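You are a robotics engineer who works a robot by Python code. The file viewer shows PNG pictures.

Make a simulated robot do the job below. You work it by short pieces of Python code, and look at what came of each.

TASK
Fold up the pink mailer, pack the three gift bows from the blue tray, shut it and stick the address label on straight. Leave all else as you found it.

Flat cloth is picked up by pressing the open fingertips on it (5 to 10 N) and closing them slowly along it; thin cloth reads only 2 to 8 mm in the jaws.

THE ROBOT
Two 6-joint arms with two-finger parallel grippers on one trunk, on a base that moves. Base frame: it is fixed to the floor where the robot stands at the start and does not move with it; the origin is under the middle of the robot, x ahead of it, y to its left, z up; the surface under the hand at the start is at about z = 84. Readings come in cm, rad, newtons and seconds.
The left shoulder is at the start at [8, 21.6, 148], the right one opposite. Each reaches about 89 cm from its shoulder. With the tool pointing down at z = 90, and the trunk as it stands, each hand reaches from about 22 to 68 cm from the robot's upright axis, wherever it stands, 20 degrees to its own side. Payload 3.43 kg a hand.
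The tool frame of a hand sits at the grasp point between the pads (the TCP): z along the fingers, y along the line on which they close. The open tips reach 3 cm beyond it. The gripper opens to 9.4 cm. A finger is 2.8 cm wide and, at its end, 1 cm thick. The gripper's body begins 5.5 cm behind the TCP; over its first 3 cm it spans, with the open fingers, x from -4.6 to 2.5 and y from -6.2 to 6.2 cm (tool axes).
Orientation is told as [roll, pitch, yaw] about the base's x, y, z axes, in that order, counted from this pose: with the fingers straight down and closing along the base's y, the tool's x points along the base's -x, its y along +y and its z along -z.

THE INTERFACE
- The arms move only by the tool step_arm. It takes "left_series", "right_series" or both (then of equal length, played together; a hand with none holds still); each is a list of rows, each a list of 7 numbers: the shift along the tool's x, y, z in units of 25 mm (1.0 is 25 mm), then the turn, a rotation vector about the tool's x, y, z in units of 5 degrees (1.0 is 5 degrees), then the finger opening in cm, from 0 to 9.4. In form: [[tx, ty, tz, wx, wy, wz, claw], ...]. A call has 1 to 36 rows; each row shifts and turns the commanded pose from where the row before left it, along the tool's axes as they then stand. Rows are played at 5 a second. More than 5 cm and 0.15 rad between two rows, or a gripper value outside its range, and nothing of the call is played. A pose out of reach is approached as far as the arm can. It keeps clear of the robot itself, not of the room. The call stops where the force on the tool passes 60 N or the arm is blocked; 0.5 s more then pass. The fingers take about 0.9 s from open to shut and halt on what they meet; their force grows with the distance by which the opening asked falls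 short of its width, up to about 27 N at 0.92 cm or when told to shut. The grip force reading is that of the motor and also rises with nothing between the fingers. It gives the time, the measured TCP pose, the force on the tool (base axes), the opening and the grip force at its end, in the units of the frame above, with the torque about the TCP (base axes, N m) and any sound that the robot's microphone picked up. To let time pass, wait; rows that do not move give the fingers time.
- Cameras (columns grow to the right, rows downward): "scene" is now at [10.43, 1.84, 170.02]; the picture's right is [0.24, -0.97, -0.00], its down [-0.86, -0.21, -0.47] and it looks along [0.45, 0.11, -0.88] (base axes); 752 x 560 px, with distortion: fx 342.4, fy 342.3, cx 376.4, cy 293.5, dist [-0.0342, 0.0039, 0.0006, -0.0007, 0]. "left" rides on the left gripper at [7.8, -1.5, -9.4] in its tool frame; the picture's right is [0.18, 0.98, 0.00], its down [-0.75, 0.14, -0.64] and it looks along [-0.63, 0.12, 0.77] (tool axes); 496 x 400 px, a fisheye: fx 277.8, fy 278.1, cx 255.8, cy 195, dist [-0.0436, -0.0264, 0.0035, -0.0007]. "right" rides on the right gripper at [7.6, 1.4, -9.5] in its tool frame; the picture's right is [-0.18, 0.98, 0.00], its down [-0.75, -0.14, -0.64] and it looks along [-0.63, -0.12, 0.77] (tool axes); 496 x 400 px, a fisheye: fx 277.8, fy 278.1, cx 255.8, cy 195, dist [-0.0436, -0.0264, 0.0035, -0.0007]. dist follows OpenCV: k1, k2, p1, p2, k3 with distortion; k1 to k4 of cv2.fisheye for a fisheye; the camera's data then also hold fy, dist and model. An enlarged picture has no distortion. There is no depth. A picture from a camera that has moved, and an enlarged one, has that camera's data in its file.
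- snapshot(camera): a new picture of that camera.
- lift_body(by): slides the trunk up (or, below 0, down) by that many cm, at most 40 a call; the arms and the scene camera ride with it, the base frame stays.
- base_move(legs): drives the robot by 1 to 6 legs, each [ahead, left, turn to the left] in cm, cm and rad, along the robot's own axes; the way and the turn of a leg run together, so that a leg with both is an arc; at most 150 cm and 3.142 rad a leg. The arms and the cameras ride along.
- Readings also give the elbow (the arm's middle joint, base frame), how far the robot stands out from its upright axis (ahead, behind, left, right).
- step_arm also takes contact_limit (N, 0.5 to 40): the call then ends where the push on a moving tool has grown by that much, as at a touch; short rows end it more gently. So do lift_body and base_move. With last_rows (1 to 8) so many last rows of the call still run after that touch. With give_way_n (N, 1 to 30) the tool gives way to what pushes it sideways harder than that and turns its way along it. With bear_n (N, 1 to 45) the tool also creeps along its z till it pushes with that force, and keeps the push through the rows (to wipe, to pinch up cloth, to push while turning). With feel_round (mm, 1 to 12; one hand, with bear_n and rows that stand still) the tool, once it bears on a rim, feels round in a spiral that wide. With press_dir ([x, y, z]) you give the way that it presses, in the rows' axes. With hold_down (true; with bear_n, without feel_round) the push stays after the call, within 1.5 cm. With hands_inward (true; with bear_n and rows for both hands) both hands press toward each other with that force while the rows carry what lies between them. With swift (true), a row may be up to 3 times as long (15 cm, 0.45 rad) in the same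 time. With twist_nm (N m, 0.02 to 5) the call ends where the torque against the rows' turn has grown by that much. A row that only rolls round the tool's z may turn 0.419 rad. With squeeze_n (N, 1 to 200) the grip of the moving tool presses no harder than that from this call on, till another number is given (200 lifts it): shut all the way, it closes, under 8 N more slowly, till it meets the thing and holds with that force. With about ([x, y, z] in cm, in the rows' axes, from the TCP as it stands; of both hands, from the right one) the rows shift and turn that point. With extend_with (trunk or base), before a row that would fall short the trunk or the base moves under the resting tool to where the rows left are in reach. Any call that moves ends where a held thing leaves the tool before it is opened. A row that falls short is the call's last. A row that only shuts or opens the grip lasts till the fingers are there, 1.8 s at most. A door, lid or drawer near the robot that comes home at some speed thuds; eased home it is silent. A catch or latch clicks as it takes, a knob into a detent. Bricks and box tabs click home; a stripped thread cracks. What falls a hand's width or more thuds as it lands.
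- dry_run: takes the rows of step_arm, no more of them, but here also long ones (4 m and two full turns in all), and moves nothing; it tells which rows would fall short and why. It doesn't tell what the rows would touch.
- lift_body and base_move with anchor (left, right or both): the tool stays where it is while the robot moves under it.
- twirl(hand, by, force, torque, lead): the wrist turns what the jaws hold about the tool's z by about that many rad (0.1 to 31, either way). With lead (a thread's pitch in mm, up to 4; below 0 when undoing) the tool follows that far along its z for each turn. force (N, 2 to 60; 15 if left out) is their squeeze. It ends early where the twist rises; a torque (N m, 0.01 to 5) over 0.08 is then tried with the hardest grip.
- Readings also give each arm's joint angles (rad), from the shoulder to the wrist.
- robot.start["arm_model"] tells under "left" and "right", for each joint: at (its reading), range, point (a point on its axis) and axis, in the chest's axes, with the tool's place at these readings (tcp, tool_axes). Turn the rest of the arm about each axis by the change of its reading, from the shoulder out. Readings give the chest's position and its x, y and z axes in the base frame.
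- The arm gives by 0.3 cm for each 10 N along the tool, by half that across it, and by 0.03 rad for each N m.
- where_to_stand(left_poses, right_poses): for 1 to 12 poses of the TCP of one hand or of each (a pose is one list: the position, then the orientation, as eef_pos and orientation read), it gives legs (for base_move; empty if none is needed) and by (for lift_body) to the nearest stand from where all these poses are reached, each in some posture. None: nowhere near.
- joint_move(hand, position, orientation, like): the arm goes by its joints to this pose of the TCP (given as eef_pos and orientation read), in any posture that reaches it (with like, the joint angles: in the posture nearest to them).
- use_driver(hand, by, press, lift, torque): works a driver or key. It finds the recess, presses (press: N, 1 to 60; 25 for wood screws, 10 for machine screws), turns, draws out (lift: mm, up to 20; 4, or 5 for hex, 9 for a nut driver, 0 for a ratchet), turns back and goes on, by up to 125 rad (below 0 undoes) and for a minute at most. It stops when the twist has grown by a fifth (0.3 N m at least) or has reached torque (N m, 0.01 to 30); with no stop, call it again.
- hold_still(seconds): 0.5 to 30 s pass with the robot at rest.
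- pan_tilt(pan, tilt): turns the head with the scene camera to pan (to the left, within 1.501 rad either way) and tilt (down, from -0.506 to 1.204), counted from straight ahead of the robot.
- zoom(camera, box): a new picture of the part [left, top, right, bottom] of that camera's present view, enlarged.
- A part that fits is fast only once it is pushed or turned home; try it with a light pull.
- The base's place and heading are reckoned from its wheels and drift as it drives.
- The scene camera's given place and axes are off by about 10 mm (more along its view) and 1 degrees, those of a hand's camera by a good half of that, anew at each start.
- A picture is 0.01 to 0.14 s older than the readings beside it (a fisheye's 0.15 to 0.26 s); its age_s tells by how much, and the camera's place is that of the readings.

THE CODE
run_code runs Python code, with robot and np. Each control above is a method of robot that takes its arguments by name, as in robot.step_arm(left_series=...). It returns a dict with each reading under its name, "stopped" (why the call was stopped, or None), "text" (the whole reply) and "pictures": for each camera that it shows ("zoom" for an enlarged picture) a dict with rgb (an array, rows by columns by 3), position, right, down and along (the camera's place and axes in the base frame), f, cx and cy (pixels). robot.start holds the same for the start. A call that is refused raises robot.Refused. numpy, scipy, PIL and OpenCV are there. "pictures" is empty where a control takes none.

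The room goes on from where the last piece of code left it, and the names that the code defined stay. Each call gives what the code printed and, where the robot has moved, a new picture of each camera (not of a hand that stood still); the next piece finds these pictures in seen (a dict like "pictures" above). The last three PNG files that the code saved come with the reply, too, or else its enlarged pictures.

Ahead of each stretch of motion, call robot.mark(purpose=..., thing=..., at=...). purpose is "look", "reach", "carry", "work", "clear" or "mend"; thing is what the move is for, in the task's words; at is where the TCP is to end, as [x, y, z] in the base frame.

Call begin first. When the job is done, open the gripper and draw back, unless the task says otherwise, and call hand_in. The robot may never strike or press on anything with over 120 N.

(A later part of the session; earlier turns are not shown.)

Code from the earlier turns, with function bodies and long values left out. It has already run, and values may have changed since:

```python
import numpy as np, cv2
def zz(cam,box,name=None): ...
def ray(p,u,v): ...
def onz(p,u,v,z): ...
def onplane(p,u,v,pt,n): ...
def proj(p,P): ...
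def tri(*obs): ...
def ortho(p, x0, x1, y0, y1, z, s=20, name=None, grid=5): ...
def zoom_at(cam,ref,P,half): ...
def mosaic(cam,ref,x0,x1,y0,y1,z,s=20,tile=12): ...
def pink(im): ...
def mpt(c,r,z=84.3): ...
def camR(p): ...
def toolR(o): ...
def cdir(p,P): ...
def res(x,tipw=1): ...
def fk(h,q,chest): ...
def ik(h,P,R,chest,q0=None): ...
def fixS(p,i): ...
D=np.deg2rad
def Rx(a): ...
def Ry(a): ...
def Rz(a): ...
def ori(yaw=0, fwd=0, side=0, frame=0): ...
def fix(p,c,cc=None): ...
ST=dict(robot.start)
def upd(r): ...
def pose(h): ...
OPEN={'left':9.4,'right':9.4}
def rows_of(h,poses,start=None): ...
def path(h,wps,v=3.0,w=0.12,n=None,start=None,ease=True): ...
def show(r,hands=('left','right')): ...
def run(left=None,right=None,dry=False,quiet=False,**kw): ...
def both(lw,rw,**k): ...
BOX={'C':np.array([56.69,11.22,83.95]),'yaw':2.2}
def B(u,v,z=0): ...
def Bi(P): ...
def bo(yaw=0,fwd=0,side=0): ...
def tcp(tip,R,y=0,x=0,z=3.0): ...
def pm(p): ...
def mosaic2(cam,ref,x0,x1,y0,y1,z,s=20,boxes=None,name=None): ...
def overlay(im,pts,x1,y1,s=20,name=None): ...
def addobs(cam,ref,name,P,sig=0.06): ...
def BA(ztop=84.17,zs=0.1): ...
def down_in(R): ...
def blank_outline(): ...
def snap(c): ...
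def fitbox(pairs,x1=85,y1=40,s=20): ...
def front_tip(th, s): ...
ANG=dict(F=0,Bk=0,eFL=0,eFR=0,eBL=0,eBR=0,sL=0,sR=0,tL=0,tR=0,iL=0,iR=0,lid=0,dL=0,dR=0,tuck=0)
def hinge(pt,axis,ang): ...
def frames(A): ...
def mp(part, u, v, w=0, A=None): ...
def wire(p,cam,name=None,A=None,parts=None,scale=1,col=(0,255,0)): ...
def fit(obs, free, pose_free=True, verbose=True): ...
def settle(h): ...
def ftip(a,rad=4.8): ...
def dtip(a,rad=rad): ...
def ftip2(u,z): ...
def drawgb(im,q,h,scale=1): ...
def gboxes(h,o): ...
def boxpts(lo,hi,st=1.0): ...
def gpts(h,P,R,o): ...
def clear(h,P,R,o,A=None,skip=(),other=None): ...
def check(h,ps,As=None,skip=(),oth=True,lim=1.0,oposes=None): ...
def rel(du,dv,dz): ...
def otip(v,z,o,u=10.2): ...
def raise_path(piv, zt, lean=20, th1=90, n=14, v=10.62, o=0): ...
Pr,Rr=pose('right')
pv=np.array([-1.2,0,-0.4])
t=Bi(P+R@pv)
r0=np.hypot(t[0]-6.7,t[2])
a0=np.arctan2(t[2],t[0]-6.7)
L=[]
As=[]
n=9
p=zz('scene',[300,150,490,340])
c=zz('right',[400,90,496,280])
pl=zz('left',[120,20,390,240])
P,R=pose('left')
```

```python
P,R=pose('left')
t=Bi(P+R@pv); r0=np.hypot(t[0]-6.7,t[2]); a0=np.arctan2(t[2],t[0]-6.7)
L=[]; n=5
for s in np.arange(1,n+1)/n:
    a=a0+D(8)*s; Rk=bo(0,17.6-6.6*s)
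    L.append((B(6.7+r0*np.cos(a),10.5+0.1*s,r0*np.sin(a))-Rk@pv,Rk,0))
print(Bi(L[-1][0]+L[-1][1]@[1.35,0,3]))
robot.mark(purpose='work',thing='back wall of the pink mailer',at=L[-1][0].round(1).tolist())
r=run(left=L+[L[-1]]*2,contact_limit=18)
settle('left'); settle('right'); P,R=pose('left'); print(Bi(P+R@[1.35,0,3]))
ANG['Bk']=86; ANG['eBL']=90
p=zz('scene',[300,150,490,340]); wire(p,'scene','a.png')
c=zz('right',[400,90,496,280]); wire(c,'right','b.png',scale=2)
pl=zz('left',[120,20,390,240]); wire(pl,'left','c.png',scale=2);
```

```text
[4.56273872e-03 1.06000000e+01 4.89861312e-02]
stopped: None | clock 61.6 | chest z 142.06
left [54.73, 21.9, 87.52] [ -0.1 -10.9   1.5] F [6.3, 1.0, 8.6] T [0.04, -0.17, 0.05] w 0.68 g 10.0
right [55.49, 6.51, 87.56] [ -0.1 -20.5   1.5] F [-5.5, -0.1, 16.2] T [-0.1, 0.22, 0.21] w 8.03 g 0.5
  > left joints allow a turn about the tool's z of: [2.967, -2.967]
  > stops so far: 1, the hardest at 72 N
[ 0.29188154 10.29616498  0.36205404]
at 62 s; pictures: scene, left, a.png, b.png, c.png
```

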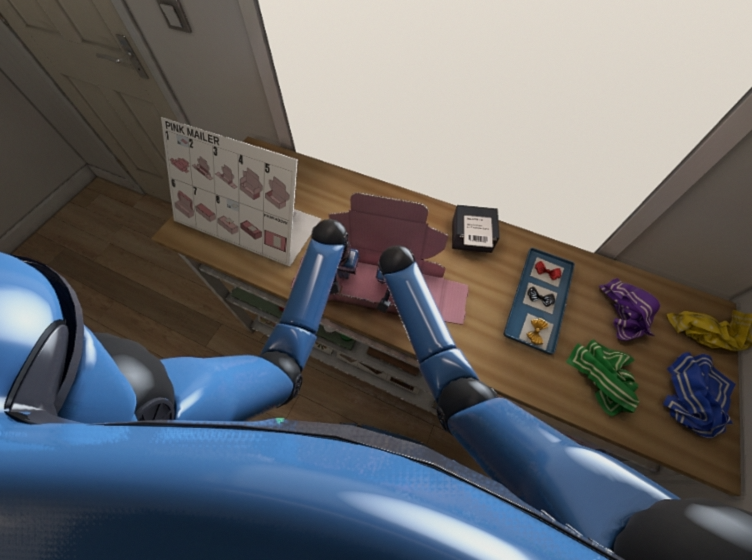

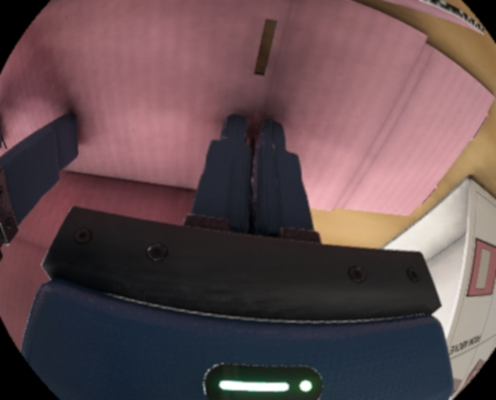

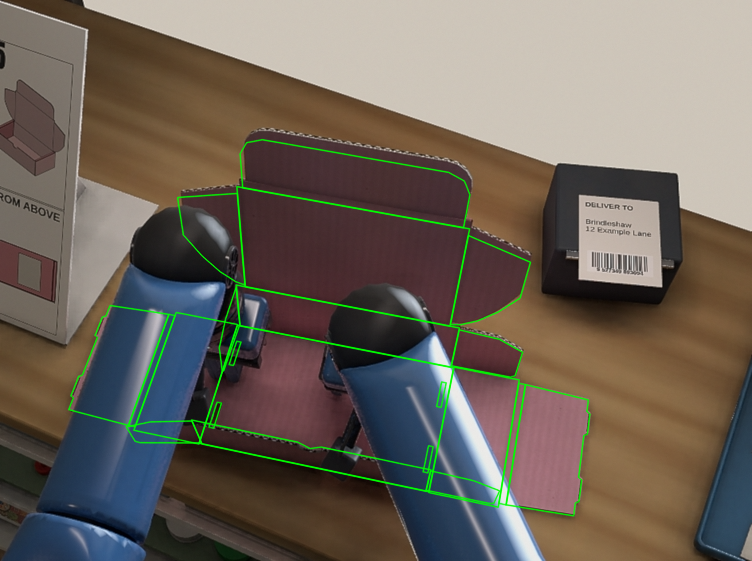

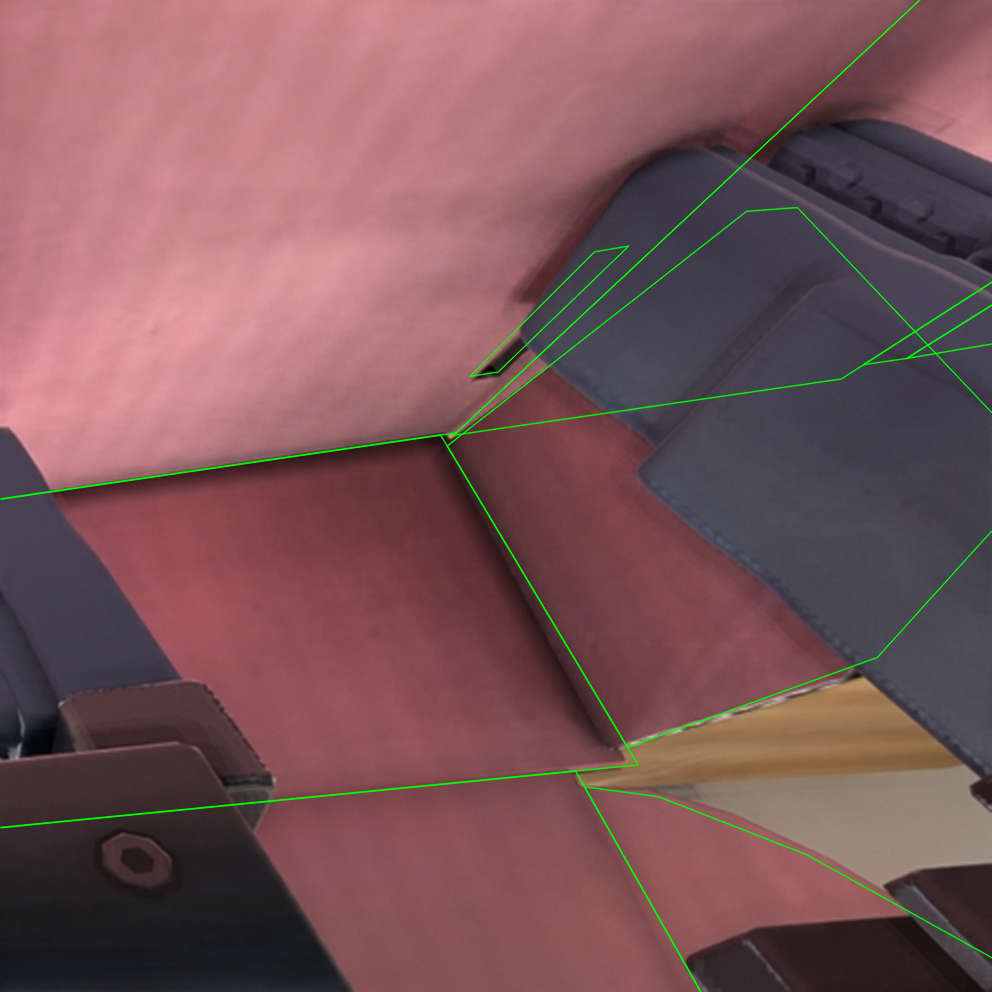

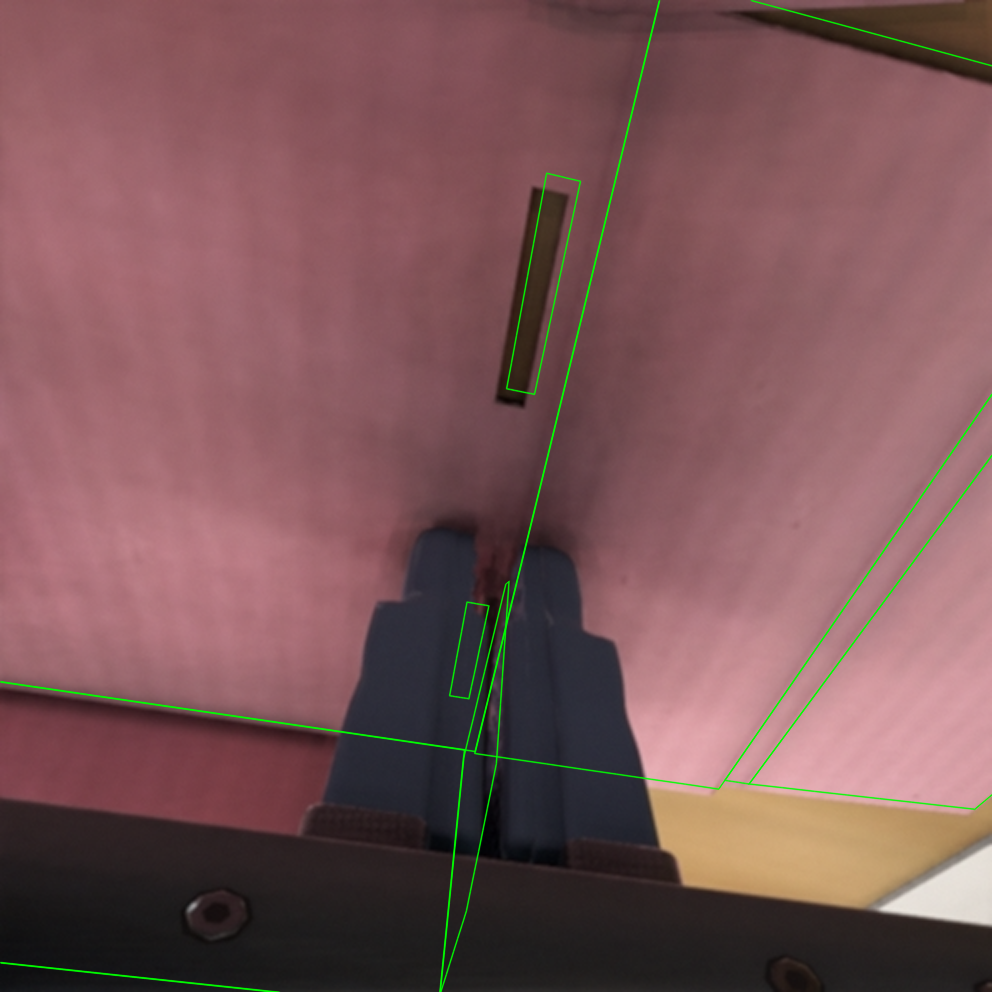

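```python
ANG.update(Bk=83.5,eFR=-10,eBL=91)
def normal(part,A=None): return Rz(BOX['yaw'])@frames(A or ANG)[part][:3,2]
def rod(part,u,v,R,A,o=0.4,gap=0.0,side=-1):
    # TCP such that the closed fingers' tip touches the panel's outer face (side=-1) at (u,v)
    A={**ANG,**A}; n=side*normal(part,A); pt=mp(part,u,v,0,A)
    sup=1.35*abs(n@R[:,0])+(o/2+0.8)*abs(n@R[:,1])
    nn=n-R[:,2]*(n@R[:,2]); k=np.linalg.norm(nn)
    c=pt+n*(0.15+gap)+(nn/k*sup/k if k>0.2 else 0)
    return c-R[:,2]*3
Rv=bo(0,0)
P,R=pose('right')
def T_(u,v,z,R,o=0): return (tcp(B(u,v,z),R),R,o)
angs=[-10,10,35,60,85,110,132,148,156]
sw=[(rod('eFR',-6.7-3.3,-10.58-4.2,Rv,{'eFR':a}),Rv,0) for a in angs]
for s_,a in zip(sw,angs): print(a,Bi(s_[0]+[0,0,-3]).round(2))
app=path('right',[(P+[-0.3,0,2.5],R,6),T_(-2.5,-9,7.6,bo(0,10),1.5),T_(-9.2,-14.2,7.4,bo(0,3),0),T_(-10.8,-14.8,5.0,Rv,0),T_(-10.4,-14.8,3.3,Rv,0)],v=3)
check('right',[(a,b,max(c,.4)) for a,b,c in app],lim=0.6)
swp=path('right',sw,v=1.6,start=app[-1][:2]); print(len(app),len(swp))
check('right',[(a,b,.4) for a,b,c in sw],[{'eFR':a} for a in angs],lim=0.6)
run(right=app+sw,dry=True)
```

```text
-10 [ -9.47 -14.43   3.16]
10 [ -8.02 -15.01   3.35]
35 [ -6.22 -15.08   3.56]
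60 [ -4.35 -14.15   3.72]
85 [ -3.07 -12.2    3.8 ]
110 [ -2.67 -10.6    3.78]
132 [-2.82 -9.11  3.68]
148 [-3.36 -7.99  3.57]
156 [-3.79 -7.48  3.51]
checked 10
10 15
0 [(-0.08, 'tip-', 'eFR'), (0.02, 'fin+', 'eFR'), (0.07, 'fin-', 'eFR'), (0.1, 'tip+', 'eFR')]
1 [(-0.2, 'fin+', 'eFR'), (-0.09, 'tip+', 'eFR'), (0.11, 'tip-', 'eFR'), (0.32, 'fin-', 'eFR')]
2 [(-0.14, 'fin+', 'eFR'), (-0.05, 'tip+', 'eFR')]
3 [(-0.12, 'fin+', 'eFR'), (0.01, 'tip+', 'eFR')]
4 [(-0.1, 'fin+', 'eFR'), (0.03, 'tip+', 'eFR')]
5 [(-0.1, 'fin+', 'eFR'), (0.16, 'tip+', 'eFR')]
6 [(0.13, 'fin+', 'eFR'), (0.18, 'tip+', 'eFR')]
7 [(0.23, 'tip+', 'eFR'), (0.35, 'fin+', 'eFR')]
8 [(0.14, 'tip+', 'eFR'), (0.44, 'fin+', 'eFR')]
checked 9
every row is in reach
at 62 s; pictures: scene
```

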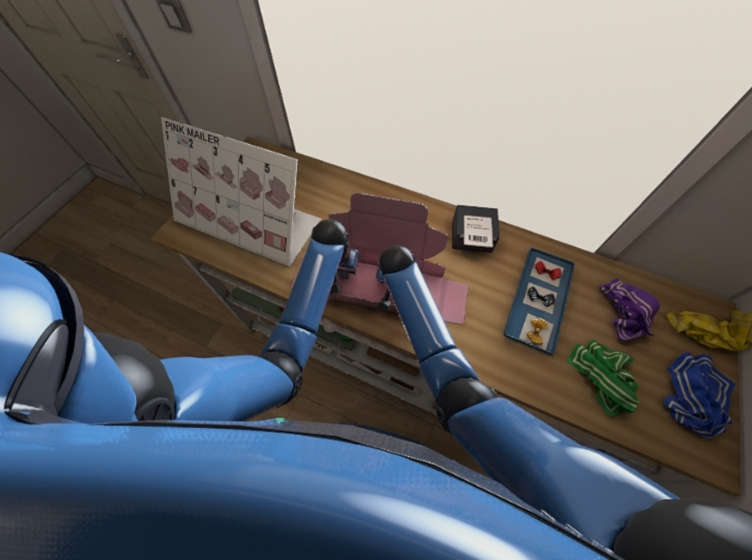

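```python
def cmdpose(h):
    P,R=pose(h); F=np.array(ST[h+'_ft_force'],float)
    if np.linalg.norm(F)<2.5: return P,R
    return P-F*np.array([0.025,0.025,0.037]),R
def run2(left=None,right=None,quiet=False,**kw):
    # rows counted from the estimated commanded pose
    a={}; n=max(len(x) for x in(left,right) if x is not None)
    for h,ps in(('left',left),('right',right)):
        if ps is not None:
            ps=list(ps)+[ps[-1]]*(n-len(ps)); a[h+'_series']=rows_of(h,ps,start=cmdpose(h))
    r=upd(robot.step_arm(**a,**kw))
    for h,ps in(('left',left),('right',right)):
        if ps is not None: OPEN[h]=float(ps[-1][2])
    if not quiet: show(r)
    return r
Pl,Rl=cmdpose('left')
app=path('right',[(P+[-0.3,0,2.5],R,6),T_(-2.5,-9,7.8,bo(0,10),1.5),T_(-9.2,-14.2,7.6,bo(0,3),0),T_(-10.8,-14.8,5.2,Rv,0),T_(-10.4,-14.8,3.6,Rv,0)],v=2.4,start=cmdpose('right'))
Pc,Rc=cmdpose('right')
robot.mark(purpose='reach',thing='right front ear of the pink mailer',at=app[-1][0].round(1).tolist())
r=run2(left=[(Pl+[0.04,0,-0.2],Rl,0),(Pl+[0.08,0,-0.35],Rl,0)],right=[(Pc,Rc,8)]*2+app,squeeze_n=200)
settle('left'); settle('right'); print(pose('right')[0],app[-1][0])
p=zz('scene',[300,150,490,340]); wire(p,'scene','a.png')
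c=zz('right',[120,20,390,260]); wire(c,'right','b.png',scale=2);
```

```text
stopped: None | clock 65.6 | chest z 142.08
left [54.73, 21.89, 87.51] [  0.  -11.    1.5] F [0.7, 2.5, 18.2] T [0.1, -0.17, -0.01] w 0.68 g 9.2
right [44.29, -3.85, 90.48] [0.1 0.2 1.6] F [0.7, 0.8, 0.7] T [0.0, 0.03, -0.04] w 0.0 g 20.9
  > left joints allow a turn about the tool's z of: [2.967, -2.967]
  > right joints allow a turn about the tool's z of: [2.443, -3.316]
  > stops so far: 1, the hardest at 72 N
[44.206 -3.811 90.717] [44.21685965 -3.62821834 90.76      ]
at 66 s; pictures: scene, right, a.png, b.png
```

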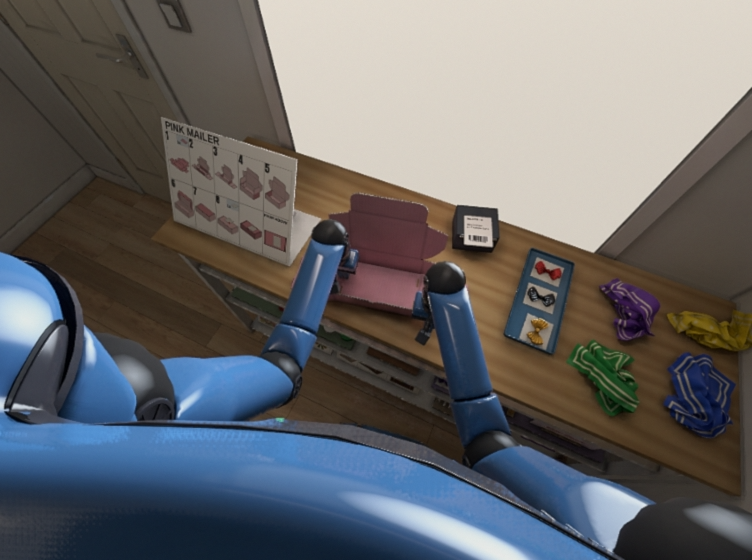

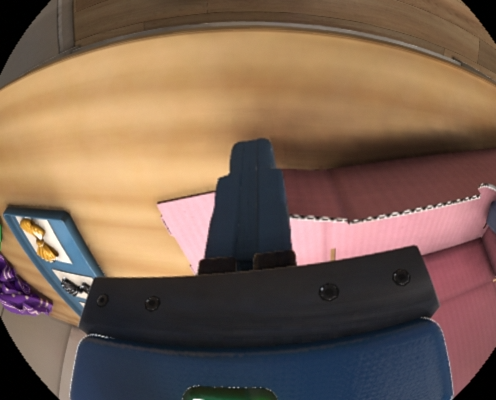

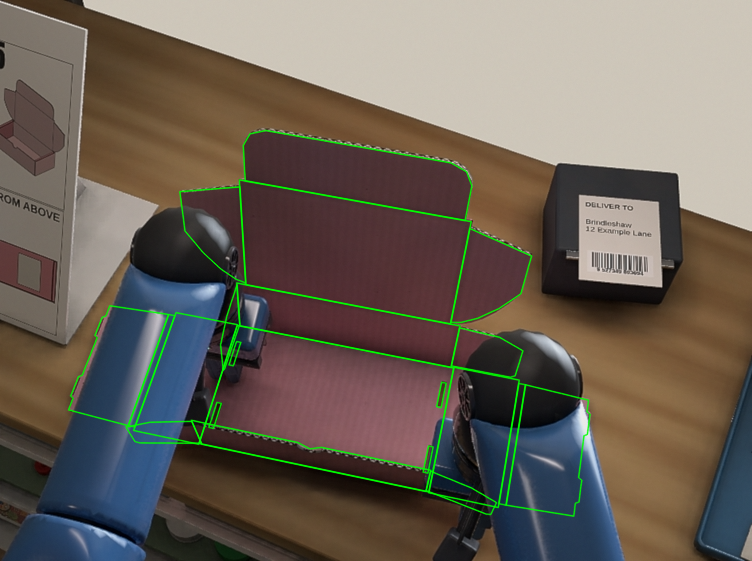

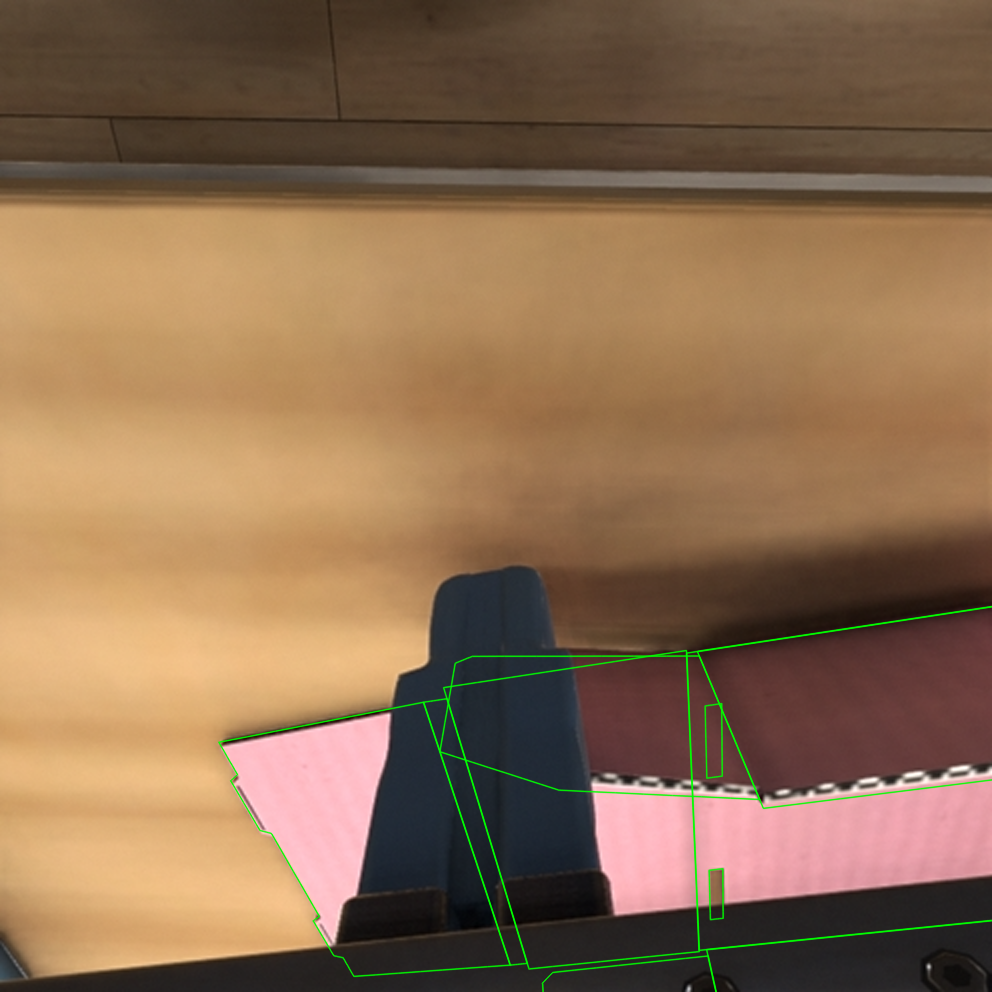

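```python
robot.mark(purpose='work',thing='back ear of the pink mailer',at=pose('left')[0].round(1).tolist())
r=upd(robot.step_arm(left_series=[[0,0,0,0,0,0,0]],squeeze_n=200)); show(r,('left',))
Rv=bo(0,0)
angs=[-8,10,35,60,85,110,132,148,158]
sw=[(rod('eFR',-6.7-3.7,-10.58-4.2,Rv,{'eFR':a},o=0.2),Rv,0) for a in angs]
swp=path('right',sw,v=1.3)
robot.mark(purpose='work',thing='right front ear of the pink mailer',at=swp[-1][0].round(1).tolist())
r=run2(right=swp+[swp[-1]]*2,contact_limit=10)
settle('right'); ANG['eFR']=150
p=zz('scene',[330,230,470,340]); wire(p,'scene','a.png')
c=zz('right',[120,20,390,260]); wire(c,'right','b.png',scale=2)
pl=zz('left',[0,0,200,200]); wire(pl,'left','c.png',scale=2);
```

```text
stopped: None | clock 65.9 | chest z 142.08
left [54.73, 21.89, 87.51] [  0.  -11.    1.5] F [0.6, 3.0, 17.7] T [0.1, -0.19, -0.02] w 0.68 g 9.7
  > left joints allow a turn about the tool's z of: [2.967, -2.967]
  > stops so far: 1, the hardest at 72 N
stopped: stopped in row 10 (right hand): the force on the tool changed by as much as was asked; the commanded pose now lies on the row's line, as far along as the tool got | clock 70.6 | chest z 142.01
left [55.02, 21.99, 87.47] [  0.1 -10.8   1.8] F [2.1, 2.0, 3.7] T [0.04, 0.07, 0.06] w 0.68 g 10.1
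right [51.77, -0.25, 91.26] [-0.5  0.2  1.7] F [-1.2, -2.2, 0.3] T [-0.05, 0.02, 0.04] w 0.0 g 20.8
  > right joints allow a turn about the tool's z of: [2.443, -3.316]
  > stops so far: 1, the hardest at 72 N
  > stopped in row 10 (right hand): the force on the tool changed by as much as was asked; the commanded pose now lies on the row's line, as far along as the tool got
at 71 s; pictures: scene, right, a.png, b.png, c.png
```

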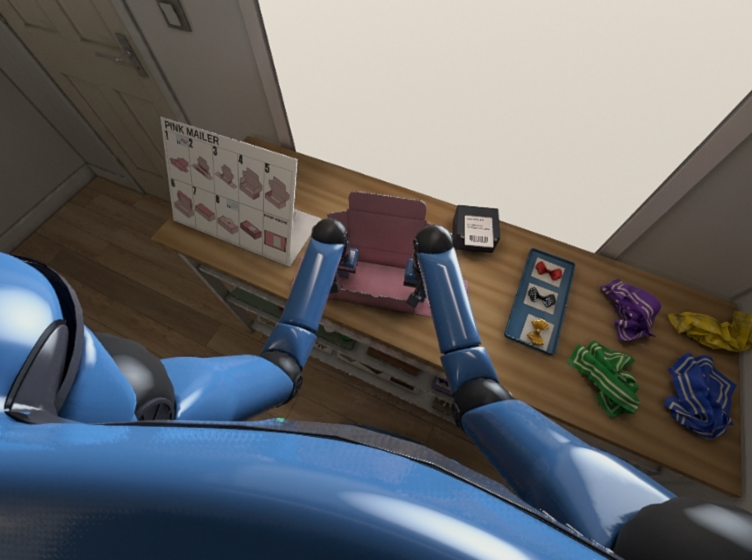

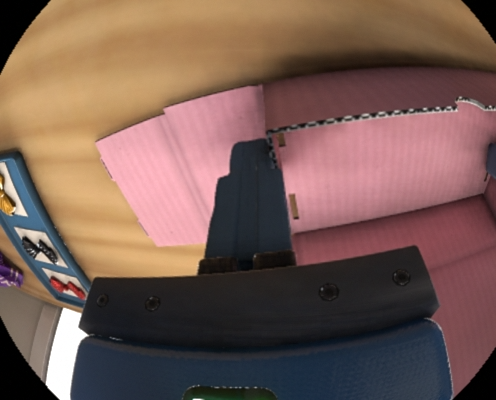

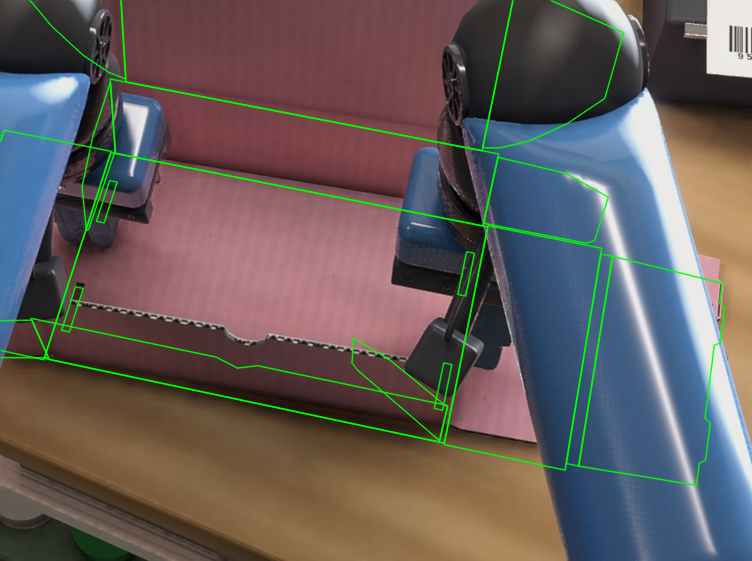

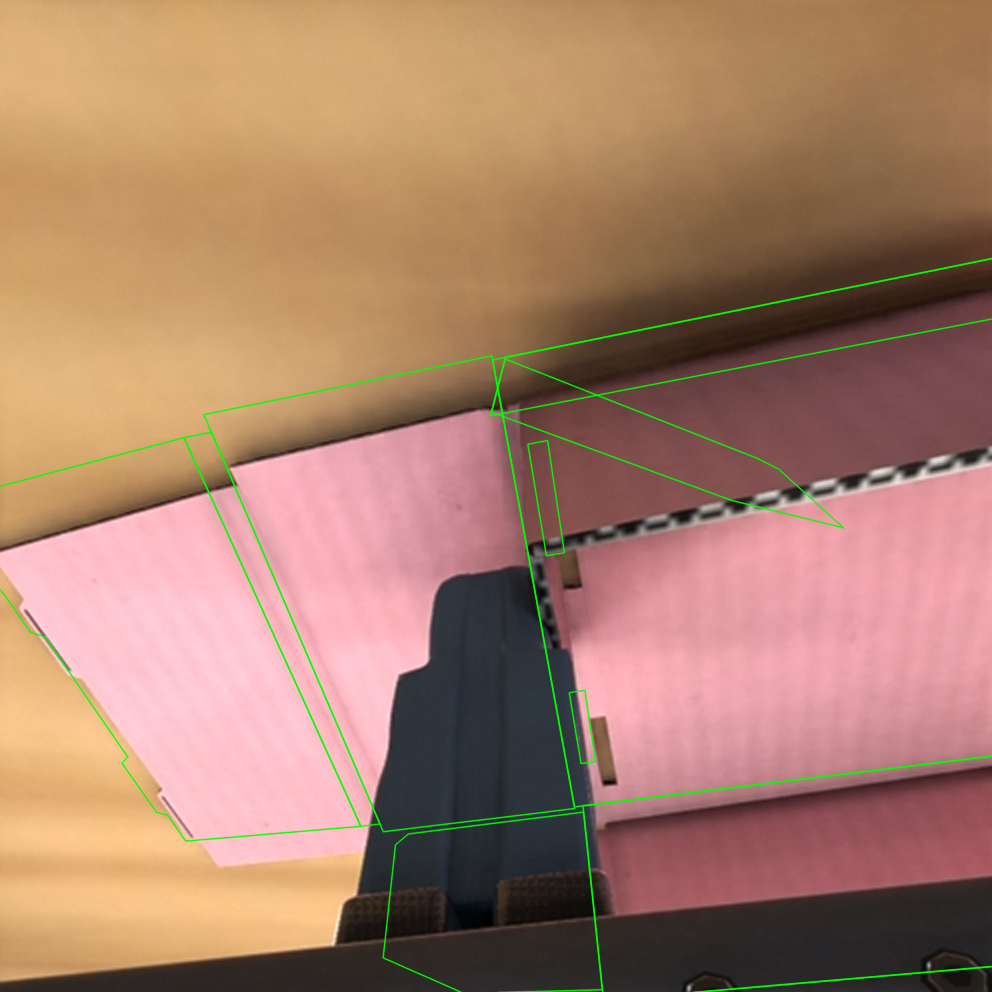

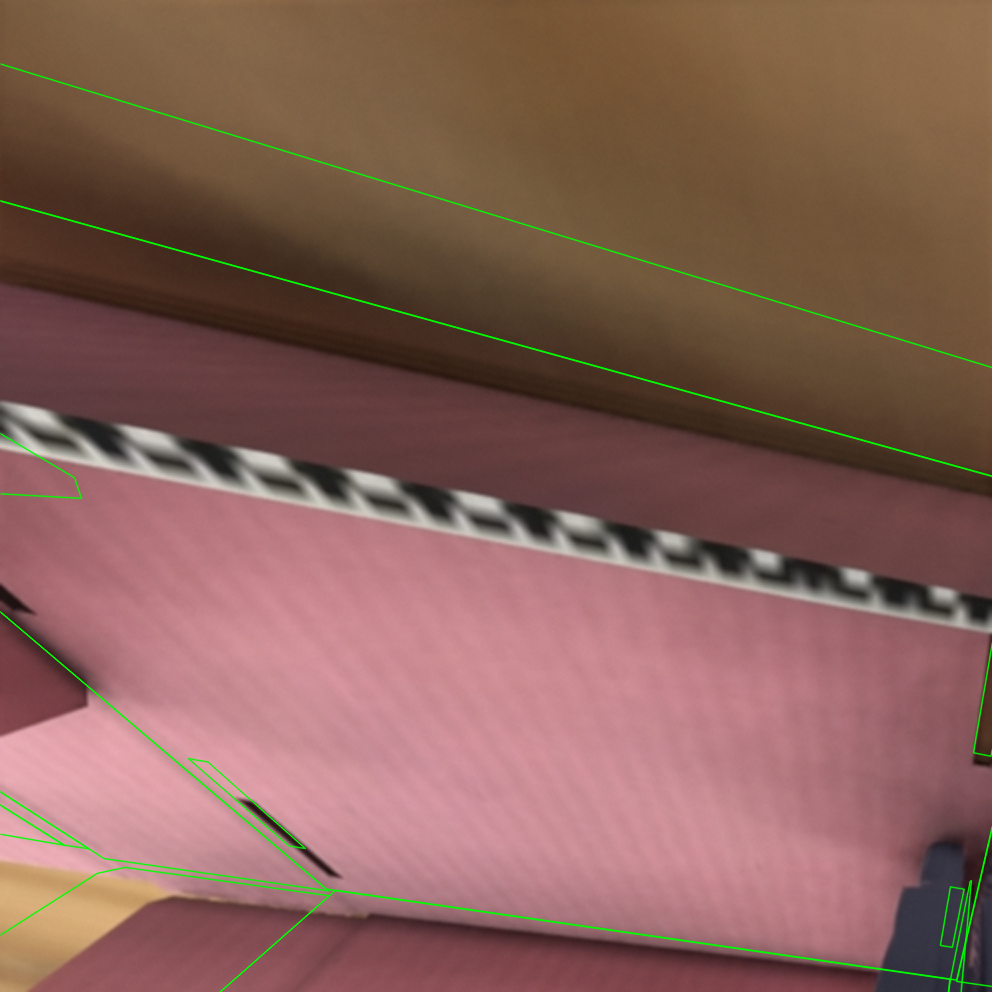

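```python
settle('left'); ANG.update(F=93,eFR=88)
p2=zz('scene',[300,150,490,340])
fit([(c,'right','iR',-6.16,-23.87,-1,275),(c,'right','iR',6.0,-23.94,219/2,866/2),(c,'right','sR',-6.78,-17.2,229/2,467/2),(c,'right','base',3.5,-10.2,603/2,750/2),(c,'right','F',-12.98,-10.58,534/2,550/2),
 (p,'scene','F',-12.98,1.05,226,328),(p,'scene','F',-12.98,-1.05,267,335),(pl,'left','eFR',-11.22,-16.7,88/2,706/2)],['F','eFR'])
wire(p2,'scene','a.png'); wire(c,'right','b.png',scale=2); 
pl2=zz('left',[0,60,120,200]); wire(pl2,'left','c.png',scale=2)
P,R=pose('right'); print(Bi(P+R@[0,0,3]), Bi(mp('eFR',-6.98,-16.3)), Bi(mp('eFR',-12.48,-14.3)))
```

```text
C [54.1  11.92 84.16] yaw 5.44 {'F': 99.8, 'eFR': 137.8} res [0.16 0.18 0.14 0.32 0.42 0.21 0.22 0.6 ]
[ -3.59225407 -11.62288609   4.33706787] [-2.86347226 -6.34534647 -0.381529  ] [-3.24787045 -7.82599456  5.26735755]
at 71 s; pictures: a.png, b.png, c.png
```

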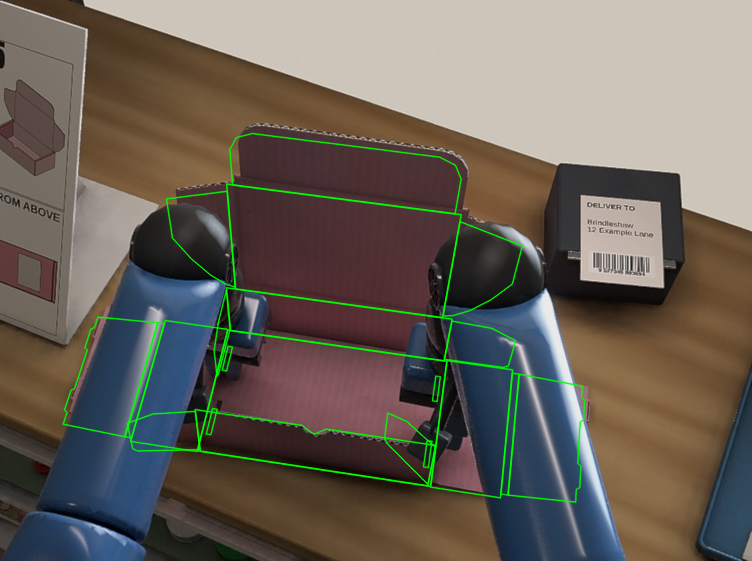

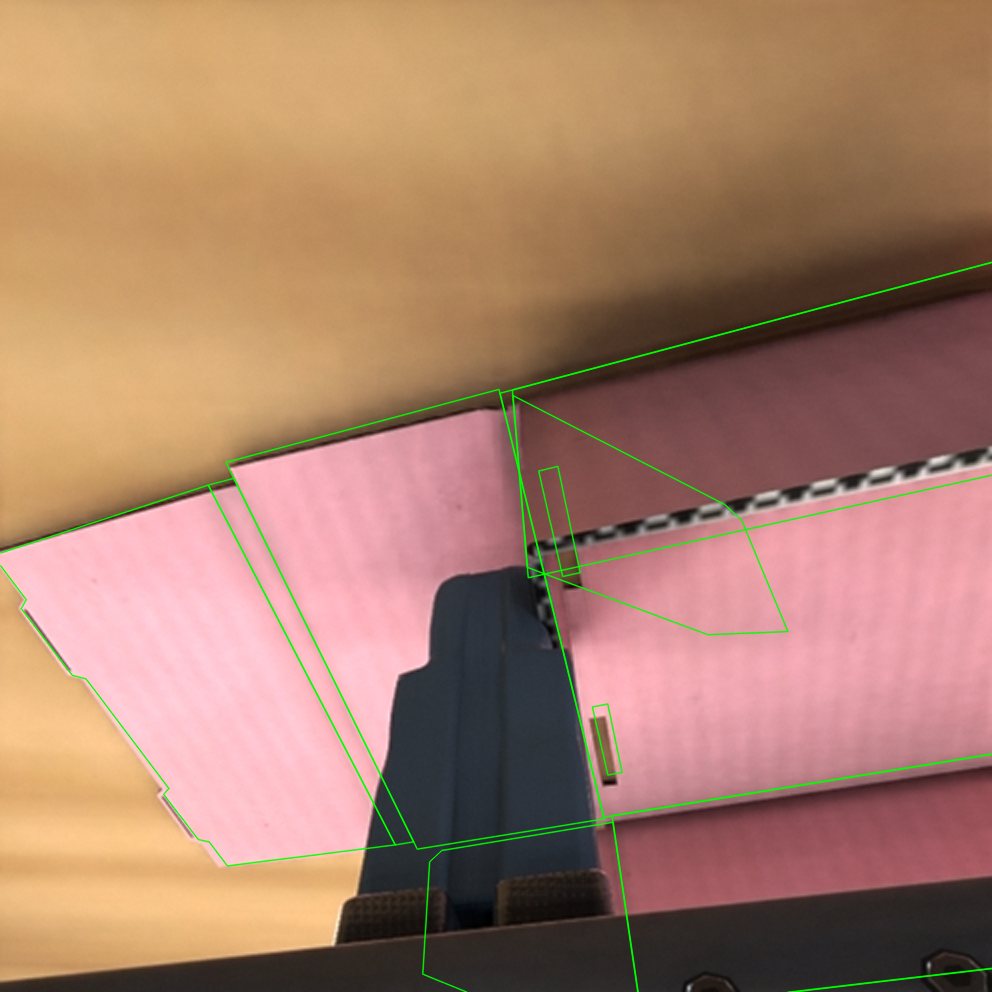

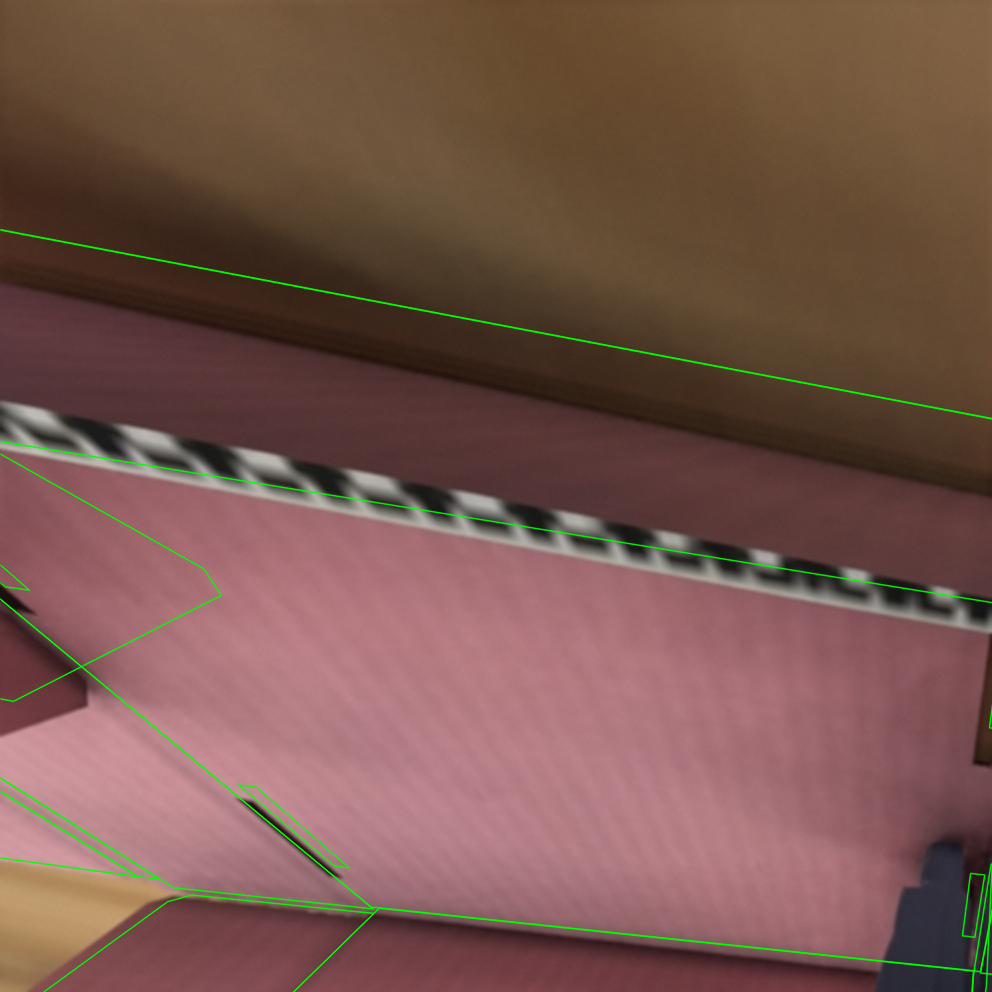

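```python
ANG.update(F=93,eFR=88)
fit([(c,'right','iR',6.0,-23.94,219/2,866/2),(c,'right','sR',-6.78,-17.2,229/2,467/2),(c,'right','base',3.5-1.37,-10.2,598/2,717/2),(c,'right','base',-3.5+1.37,-10.2,574/2,587/2),(c,'right','F',-12.98,-10.58,534/2,550/2),
 (p,'scene','F',-12.98,1.05,226,328),(p,'scene','F',-12.98,-1.05,267,335),(pl2,'left','eFR',-7.35,-16.7,88/2,706/2),(pl2,'left','base',3.5+1.37,-10.2,338/2,877/2),(pl2,'left','base',-3.5-1.37,10.2,0,0)][:-1]+
 [(p2,'scene','lid',25.98,9.7,237,178),(p2,'scene','dL',23.4,15.1,177,189),(p2,'scene','iR',6.0,-23.94,588,387)],['F','eFR','Bk'])
wire(p2,'scene','a.png'); wire(c,'right','b.png',scale=2); 
P,R=pose('right'); print(Bi(P+R@[0,0,3]), Bi(mp('eFR',-6.98,-16.3)), Bi(mp('eFR',-12.48,-14.3))); print(Bi(pose('left')[0]))
```

```text
C [54.97 11.76 84.16] yaw 3.37 {'F': 90.5, 'eFR': 90.7, 'Bk': 84.6} res [0.22 0.1  0.21 0.2  0.22 0.19 0.17 0.06 0.06 0.21 0.14 0.1 ]
[ -4.03566062 -11.52662301   4.33706787] [ -0.97804789 -10.51312399   0.22713804] [ -2.92700503 -10.53650721   5.74538226]
[ 0.59792258 10.29786315  3.379     ]
at 71 s; pictures: a.png, b.png
```

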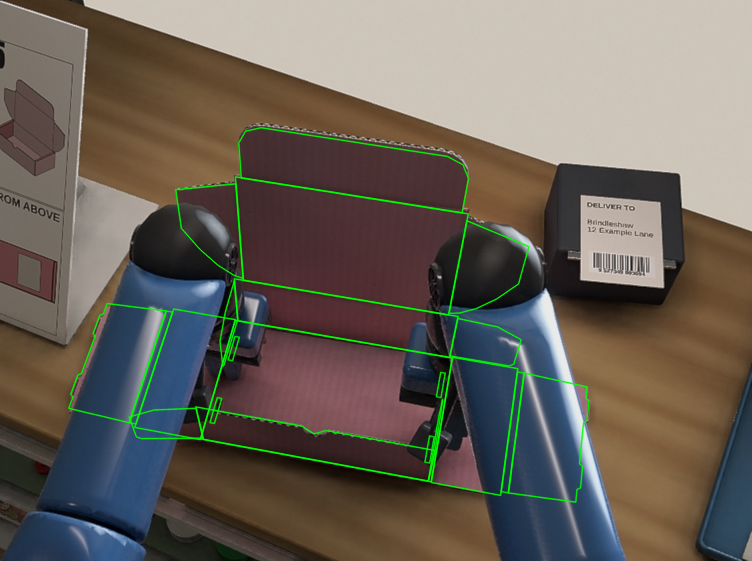

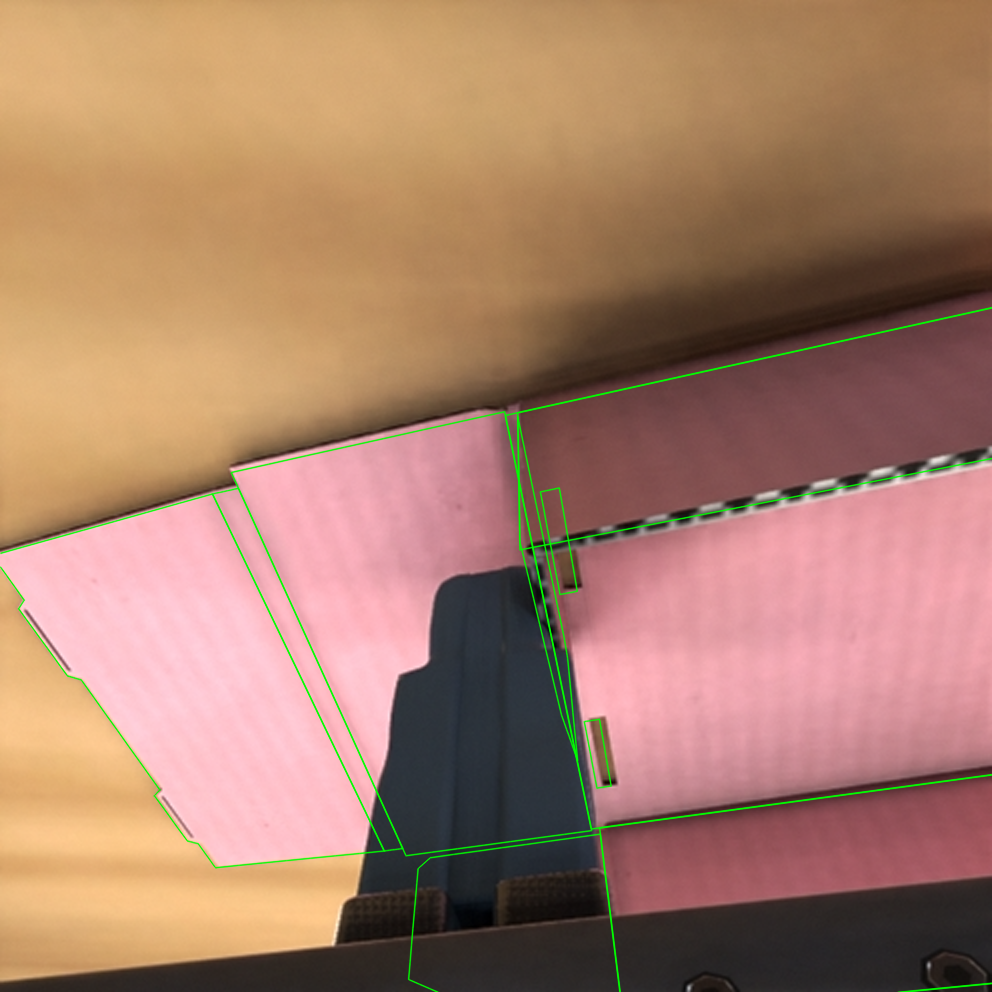

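```python
ANG.update(F=84)
def corner(part,u,v,R,A,cx,cy,gap=0.15,side=-1,z=3.0):
    A={**ANG,**A}; return mp(part,u,v,side*gap,A)-R@np.array([cx,cy,z])
Pl,Rl=cmdpose('left'); P,R=pose('right')
def ear_pose(a,r_,yaw,gap=0.15): 
    Rk=bo(yaw,0); return (corner('eFR',-6.7-3.55,-10.58-r_,Rk,{'eFR':a},-1.35,0.85,gap),Rk,0)
rel_=path('right',[T_(-4.3,-13.0,4.3,bo(0)),ear_pose(46,5.0,0,0.6),ear_pose(46,5.4,2,0.3)],v=1.2)
robot.mark(purpose='mend',thing='right front ear of the pink mailer',at=rel_[-1][0].round(1).tolist())
r=run2(left=[(Pl+[0,0,-0.25],Rl,0),(Pl+[0,0,-0.45],Rl,0)],right=[(P,R,0)]+rel_)
settle('right'); ANG.update(eFR=47)
c=zz('right',[120,20,390,260]); wire(c,'right','b.png',scale=2)
p=zz('scene',[300,150,490,340]); wire(p,'scene','a.png');
```

```text
stopped: None | clock 72.7 | chest z 142.13
left [54.95, 22.04, 87.51] [  0.3 -10.9   1.7] F [-1.2, 4.8, 12.6] T [0.18, 0.12, 0.01] w 0.68 g 9.1
right [51.0, -4.42, 90.81] [ 0.2 -0.2  5.4] F [-0.2, 0.3, 0.3] T [0.03, 0.02, -0.02] w 0.0 g 21.0
  > left joints allow a turn about the tool's z of: [2.967, -2.967]
  > right joints allow a turn about the tool's z of: [2.618, -3.142]
  > stops so far: 1, the hardest at 72 N
at 73 s; pictures: scene, right, b.png, a.png
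```

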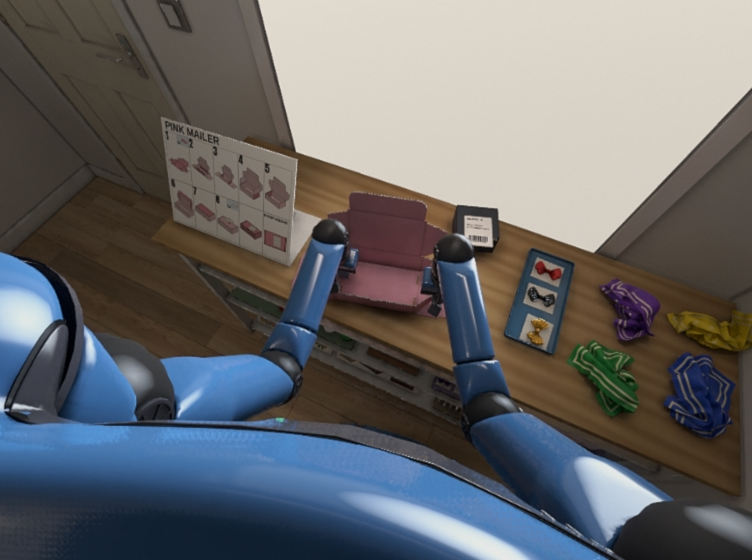

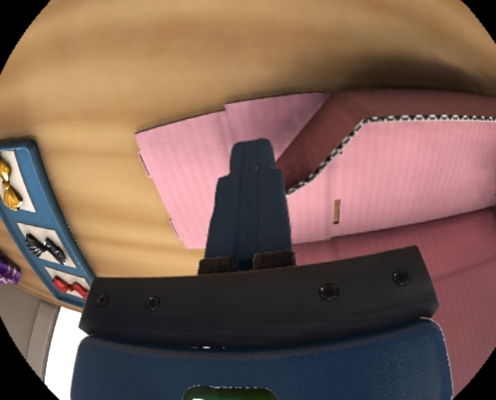

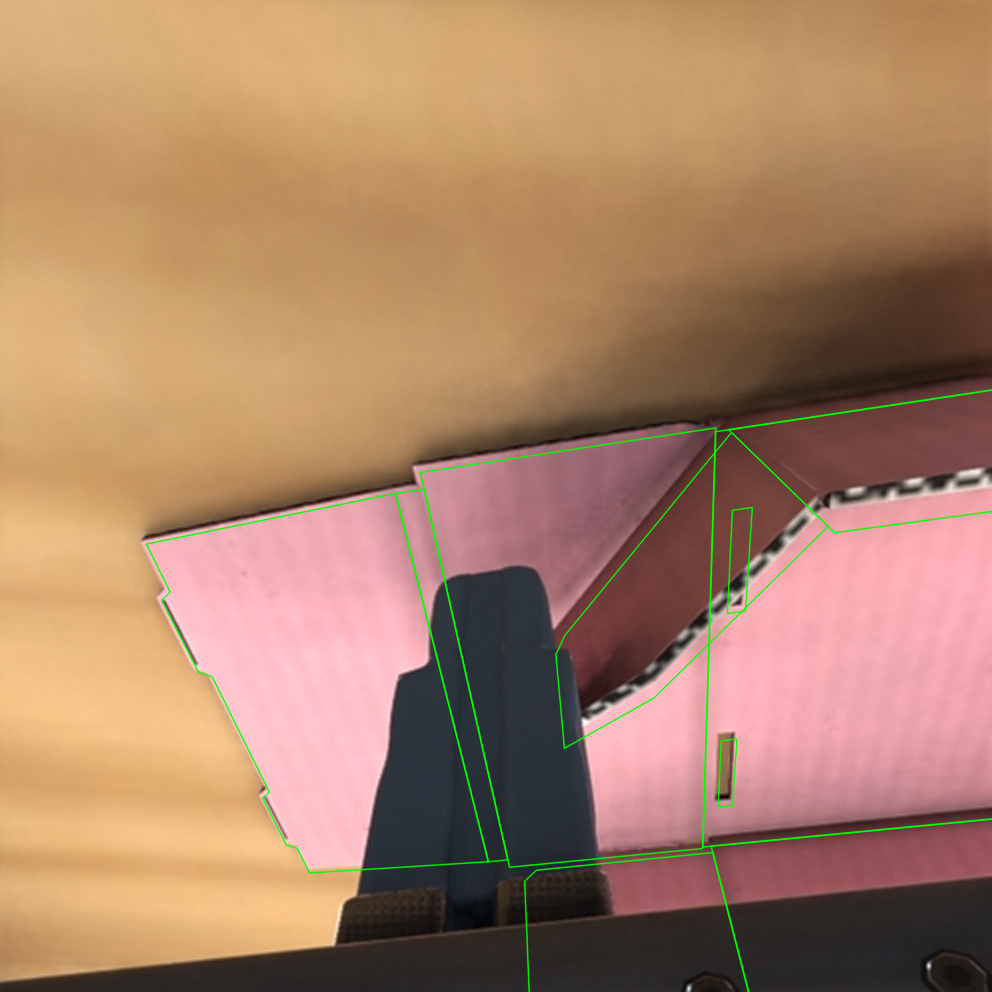

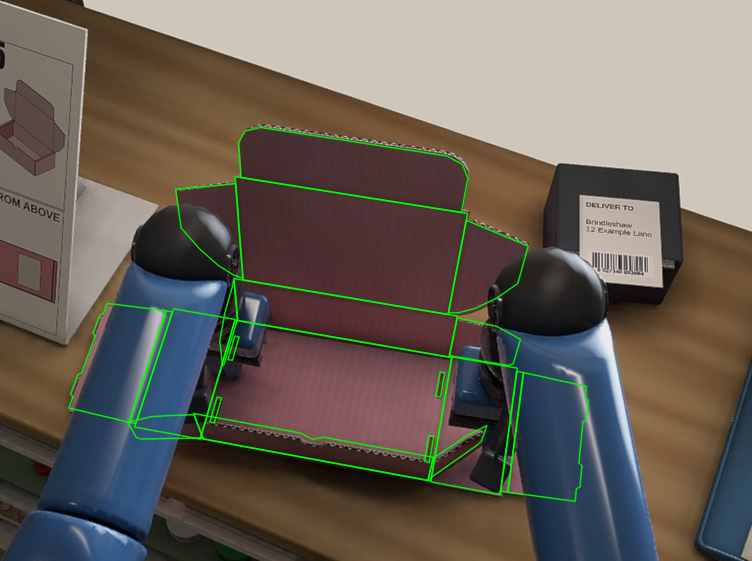

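```python
BOX['C']=BOX['C']+[-0.15,0.02,0]; ANG['F']=81.5
spec=[(52,5.3,6),(70,5.0,14),(90,4.6,26),(110,4.3,42),(130,4.1,58),(146,4.1,70),(158,4.1,78)]
sw=[ear_pose(*s_) for s_ in spec]
check('right',[(a,b,.2) for a,b,c in sw],[{'eFR':s_[0]} for s_ in spec],lim=0.3)
swp=path('right',sw,v=1.2,w=0.11)
robot.mark(purpose='work',thing='right front ear of the pink mailer',at=swp[-1][0].round(1).tolist())
r=run2(right=swp+[swp[-1]]*2,contact_limit=9)
settle('right'); ANG['eFR']=150
p=zz('scene',[330,230,470,340]); wire(p,'scene','a.png')
c=zz('right',[120,20,390,260]); wire(c,'right','b.png',scale=2);
```

```text
0 [(-0.02, 'tip+', 'eFR')]
1 [(-0.03, 'tip+', 'eFR'), (0.26, 'fin+', 'eFR')]
2 [(0.02, 'tip+', 'eFR'), (0.22, 'fin+', 'eFR')]
3 [(0.08, 'tip+', 'eFR'), (0.18, 'fin+', 'eFR')]
4 [(0.05, 'tip+', 'eFR'), (0.15, 'fin+', 'eFR')]
5 [(0.06, 'tip+', 'eFR'), (0.14, 'fin+', 'eFR')]
6 [(0.07, 'tip+', 'eFR'), (0.12, 'fin+', 'eFR')]
checked 7
stopped: None | clock 77.0 | chest z 142.13
left [54.96, 22.02, 87.51] [  0.3 -10.8   1.5] F [-0.1, 3.9, 12.6] T [0.15, 0.11, -0.02] w 0.68 g 9.9
right [50.3, 3.07, 90.84] [ 0.4  0.2 81.4] F [0.8, -0.9, 0.8] T [0.01, -0.02, -0.02] w 0.0 g 21.5
  > right joints allow a turn about the tool's z of: [3.84, -2.094]
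  > stops so far: 1, the hardest at 72 N
at 77 s; pictures: scene, right, a.png, b.png
```

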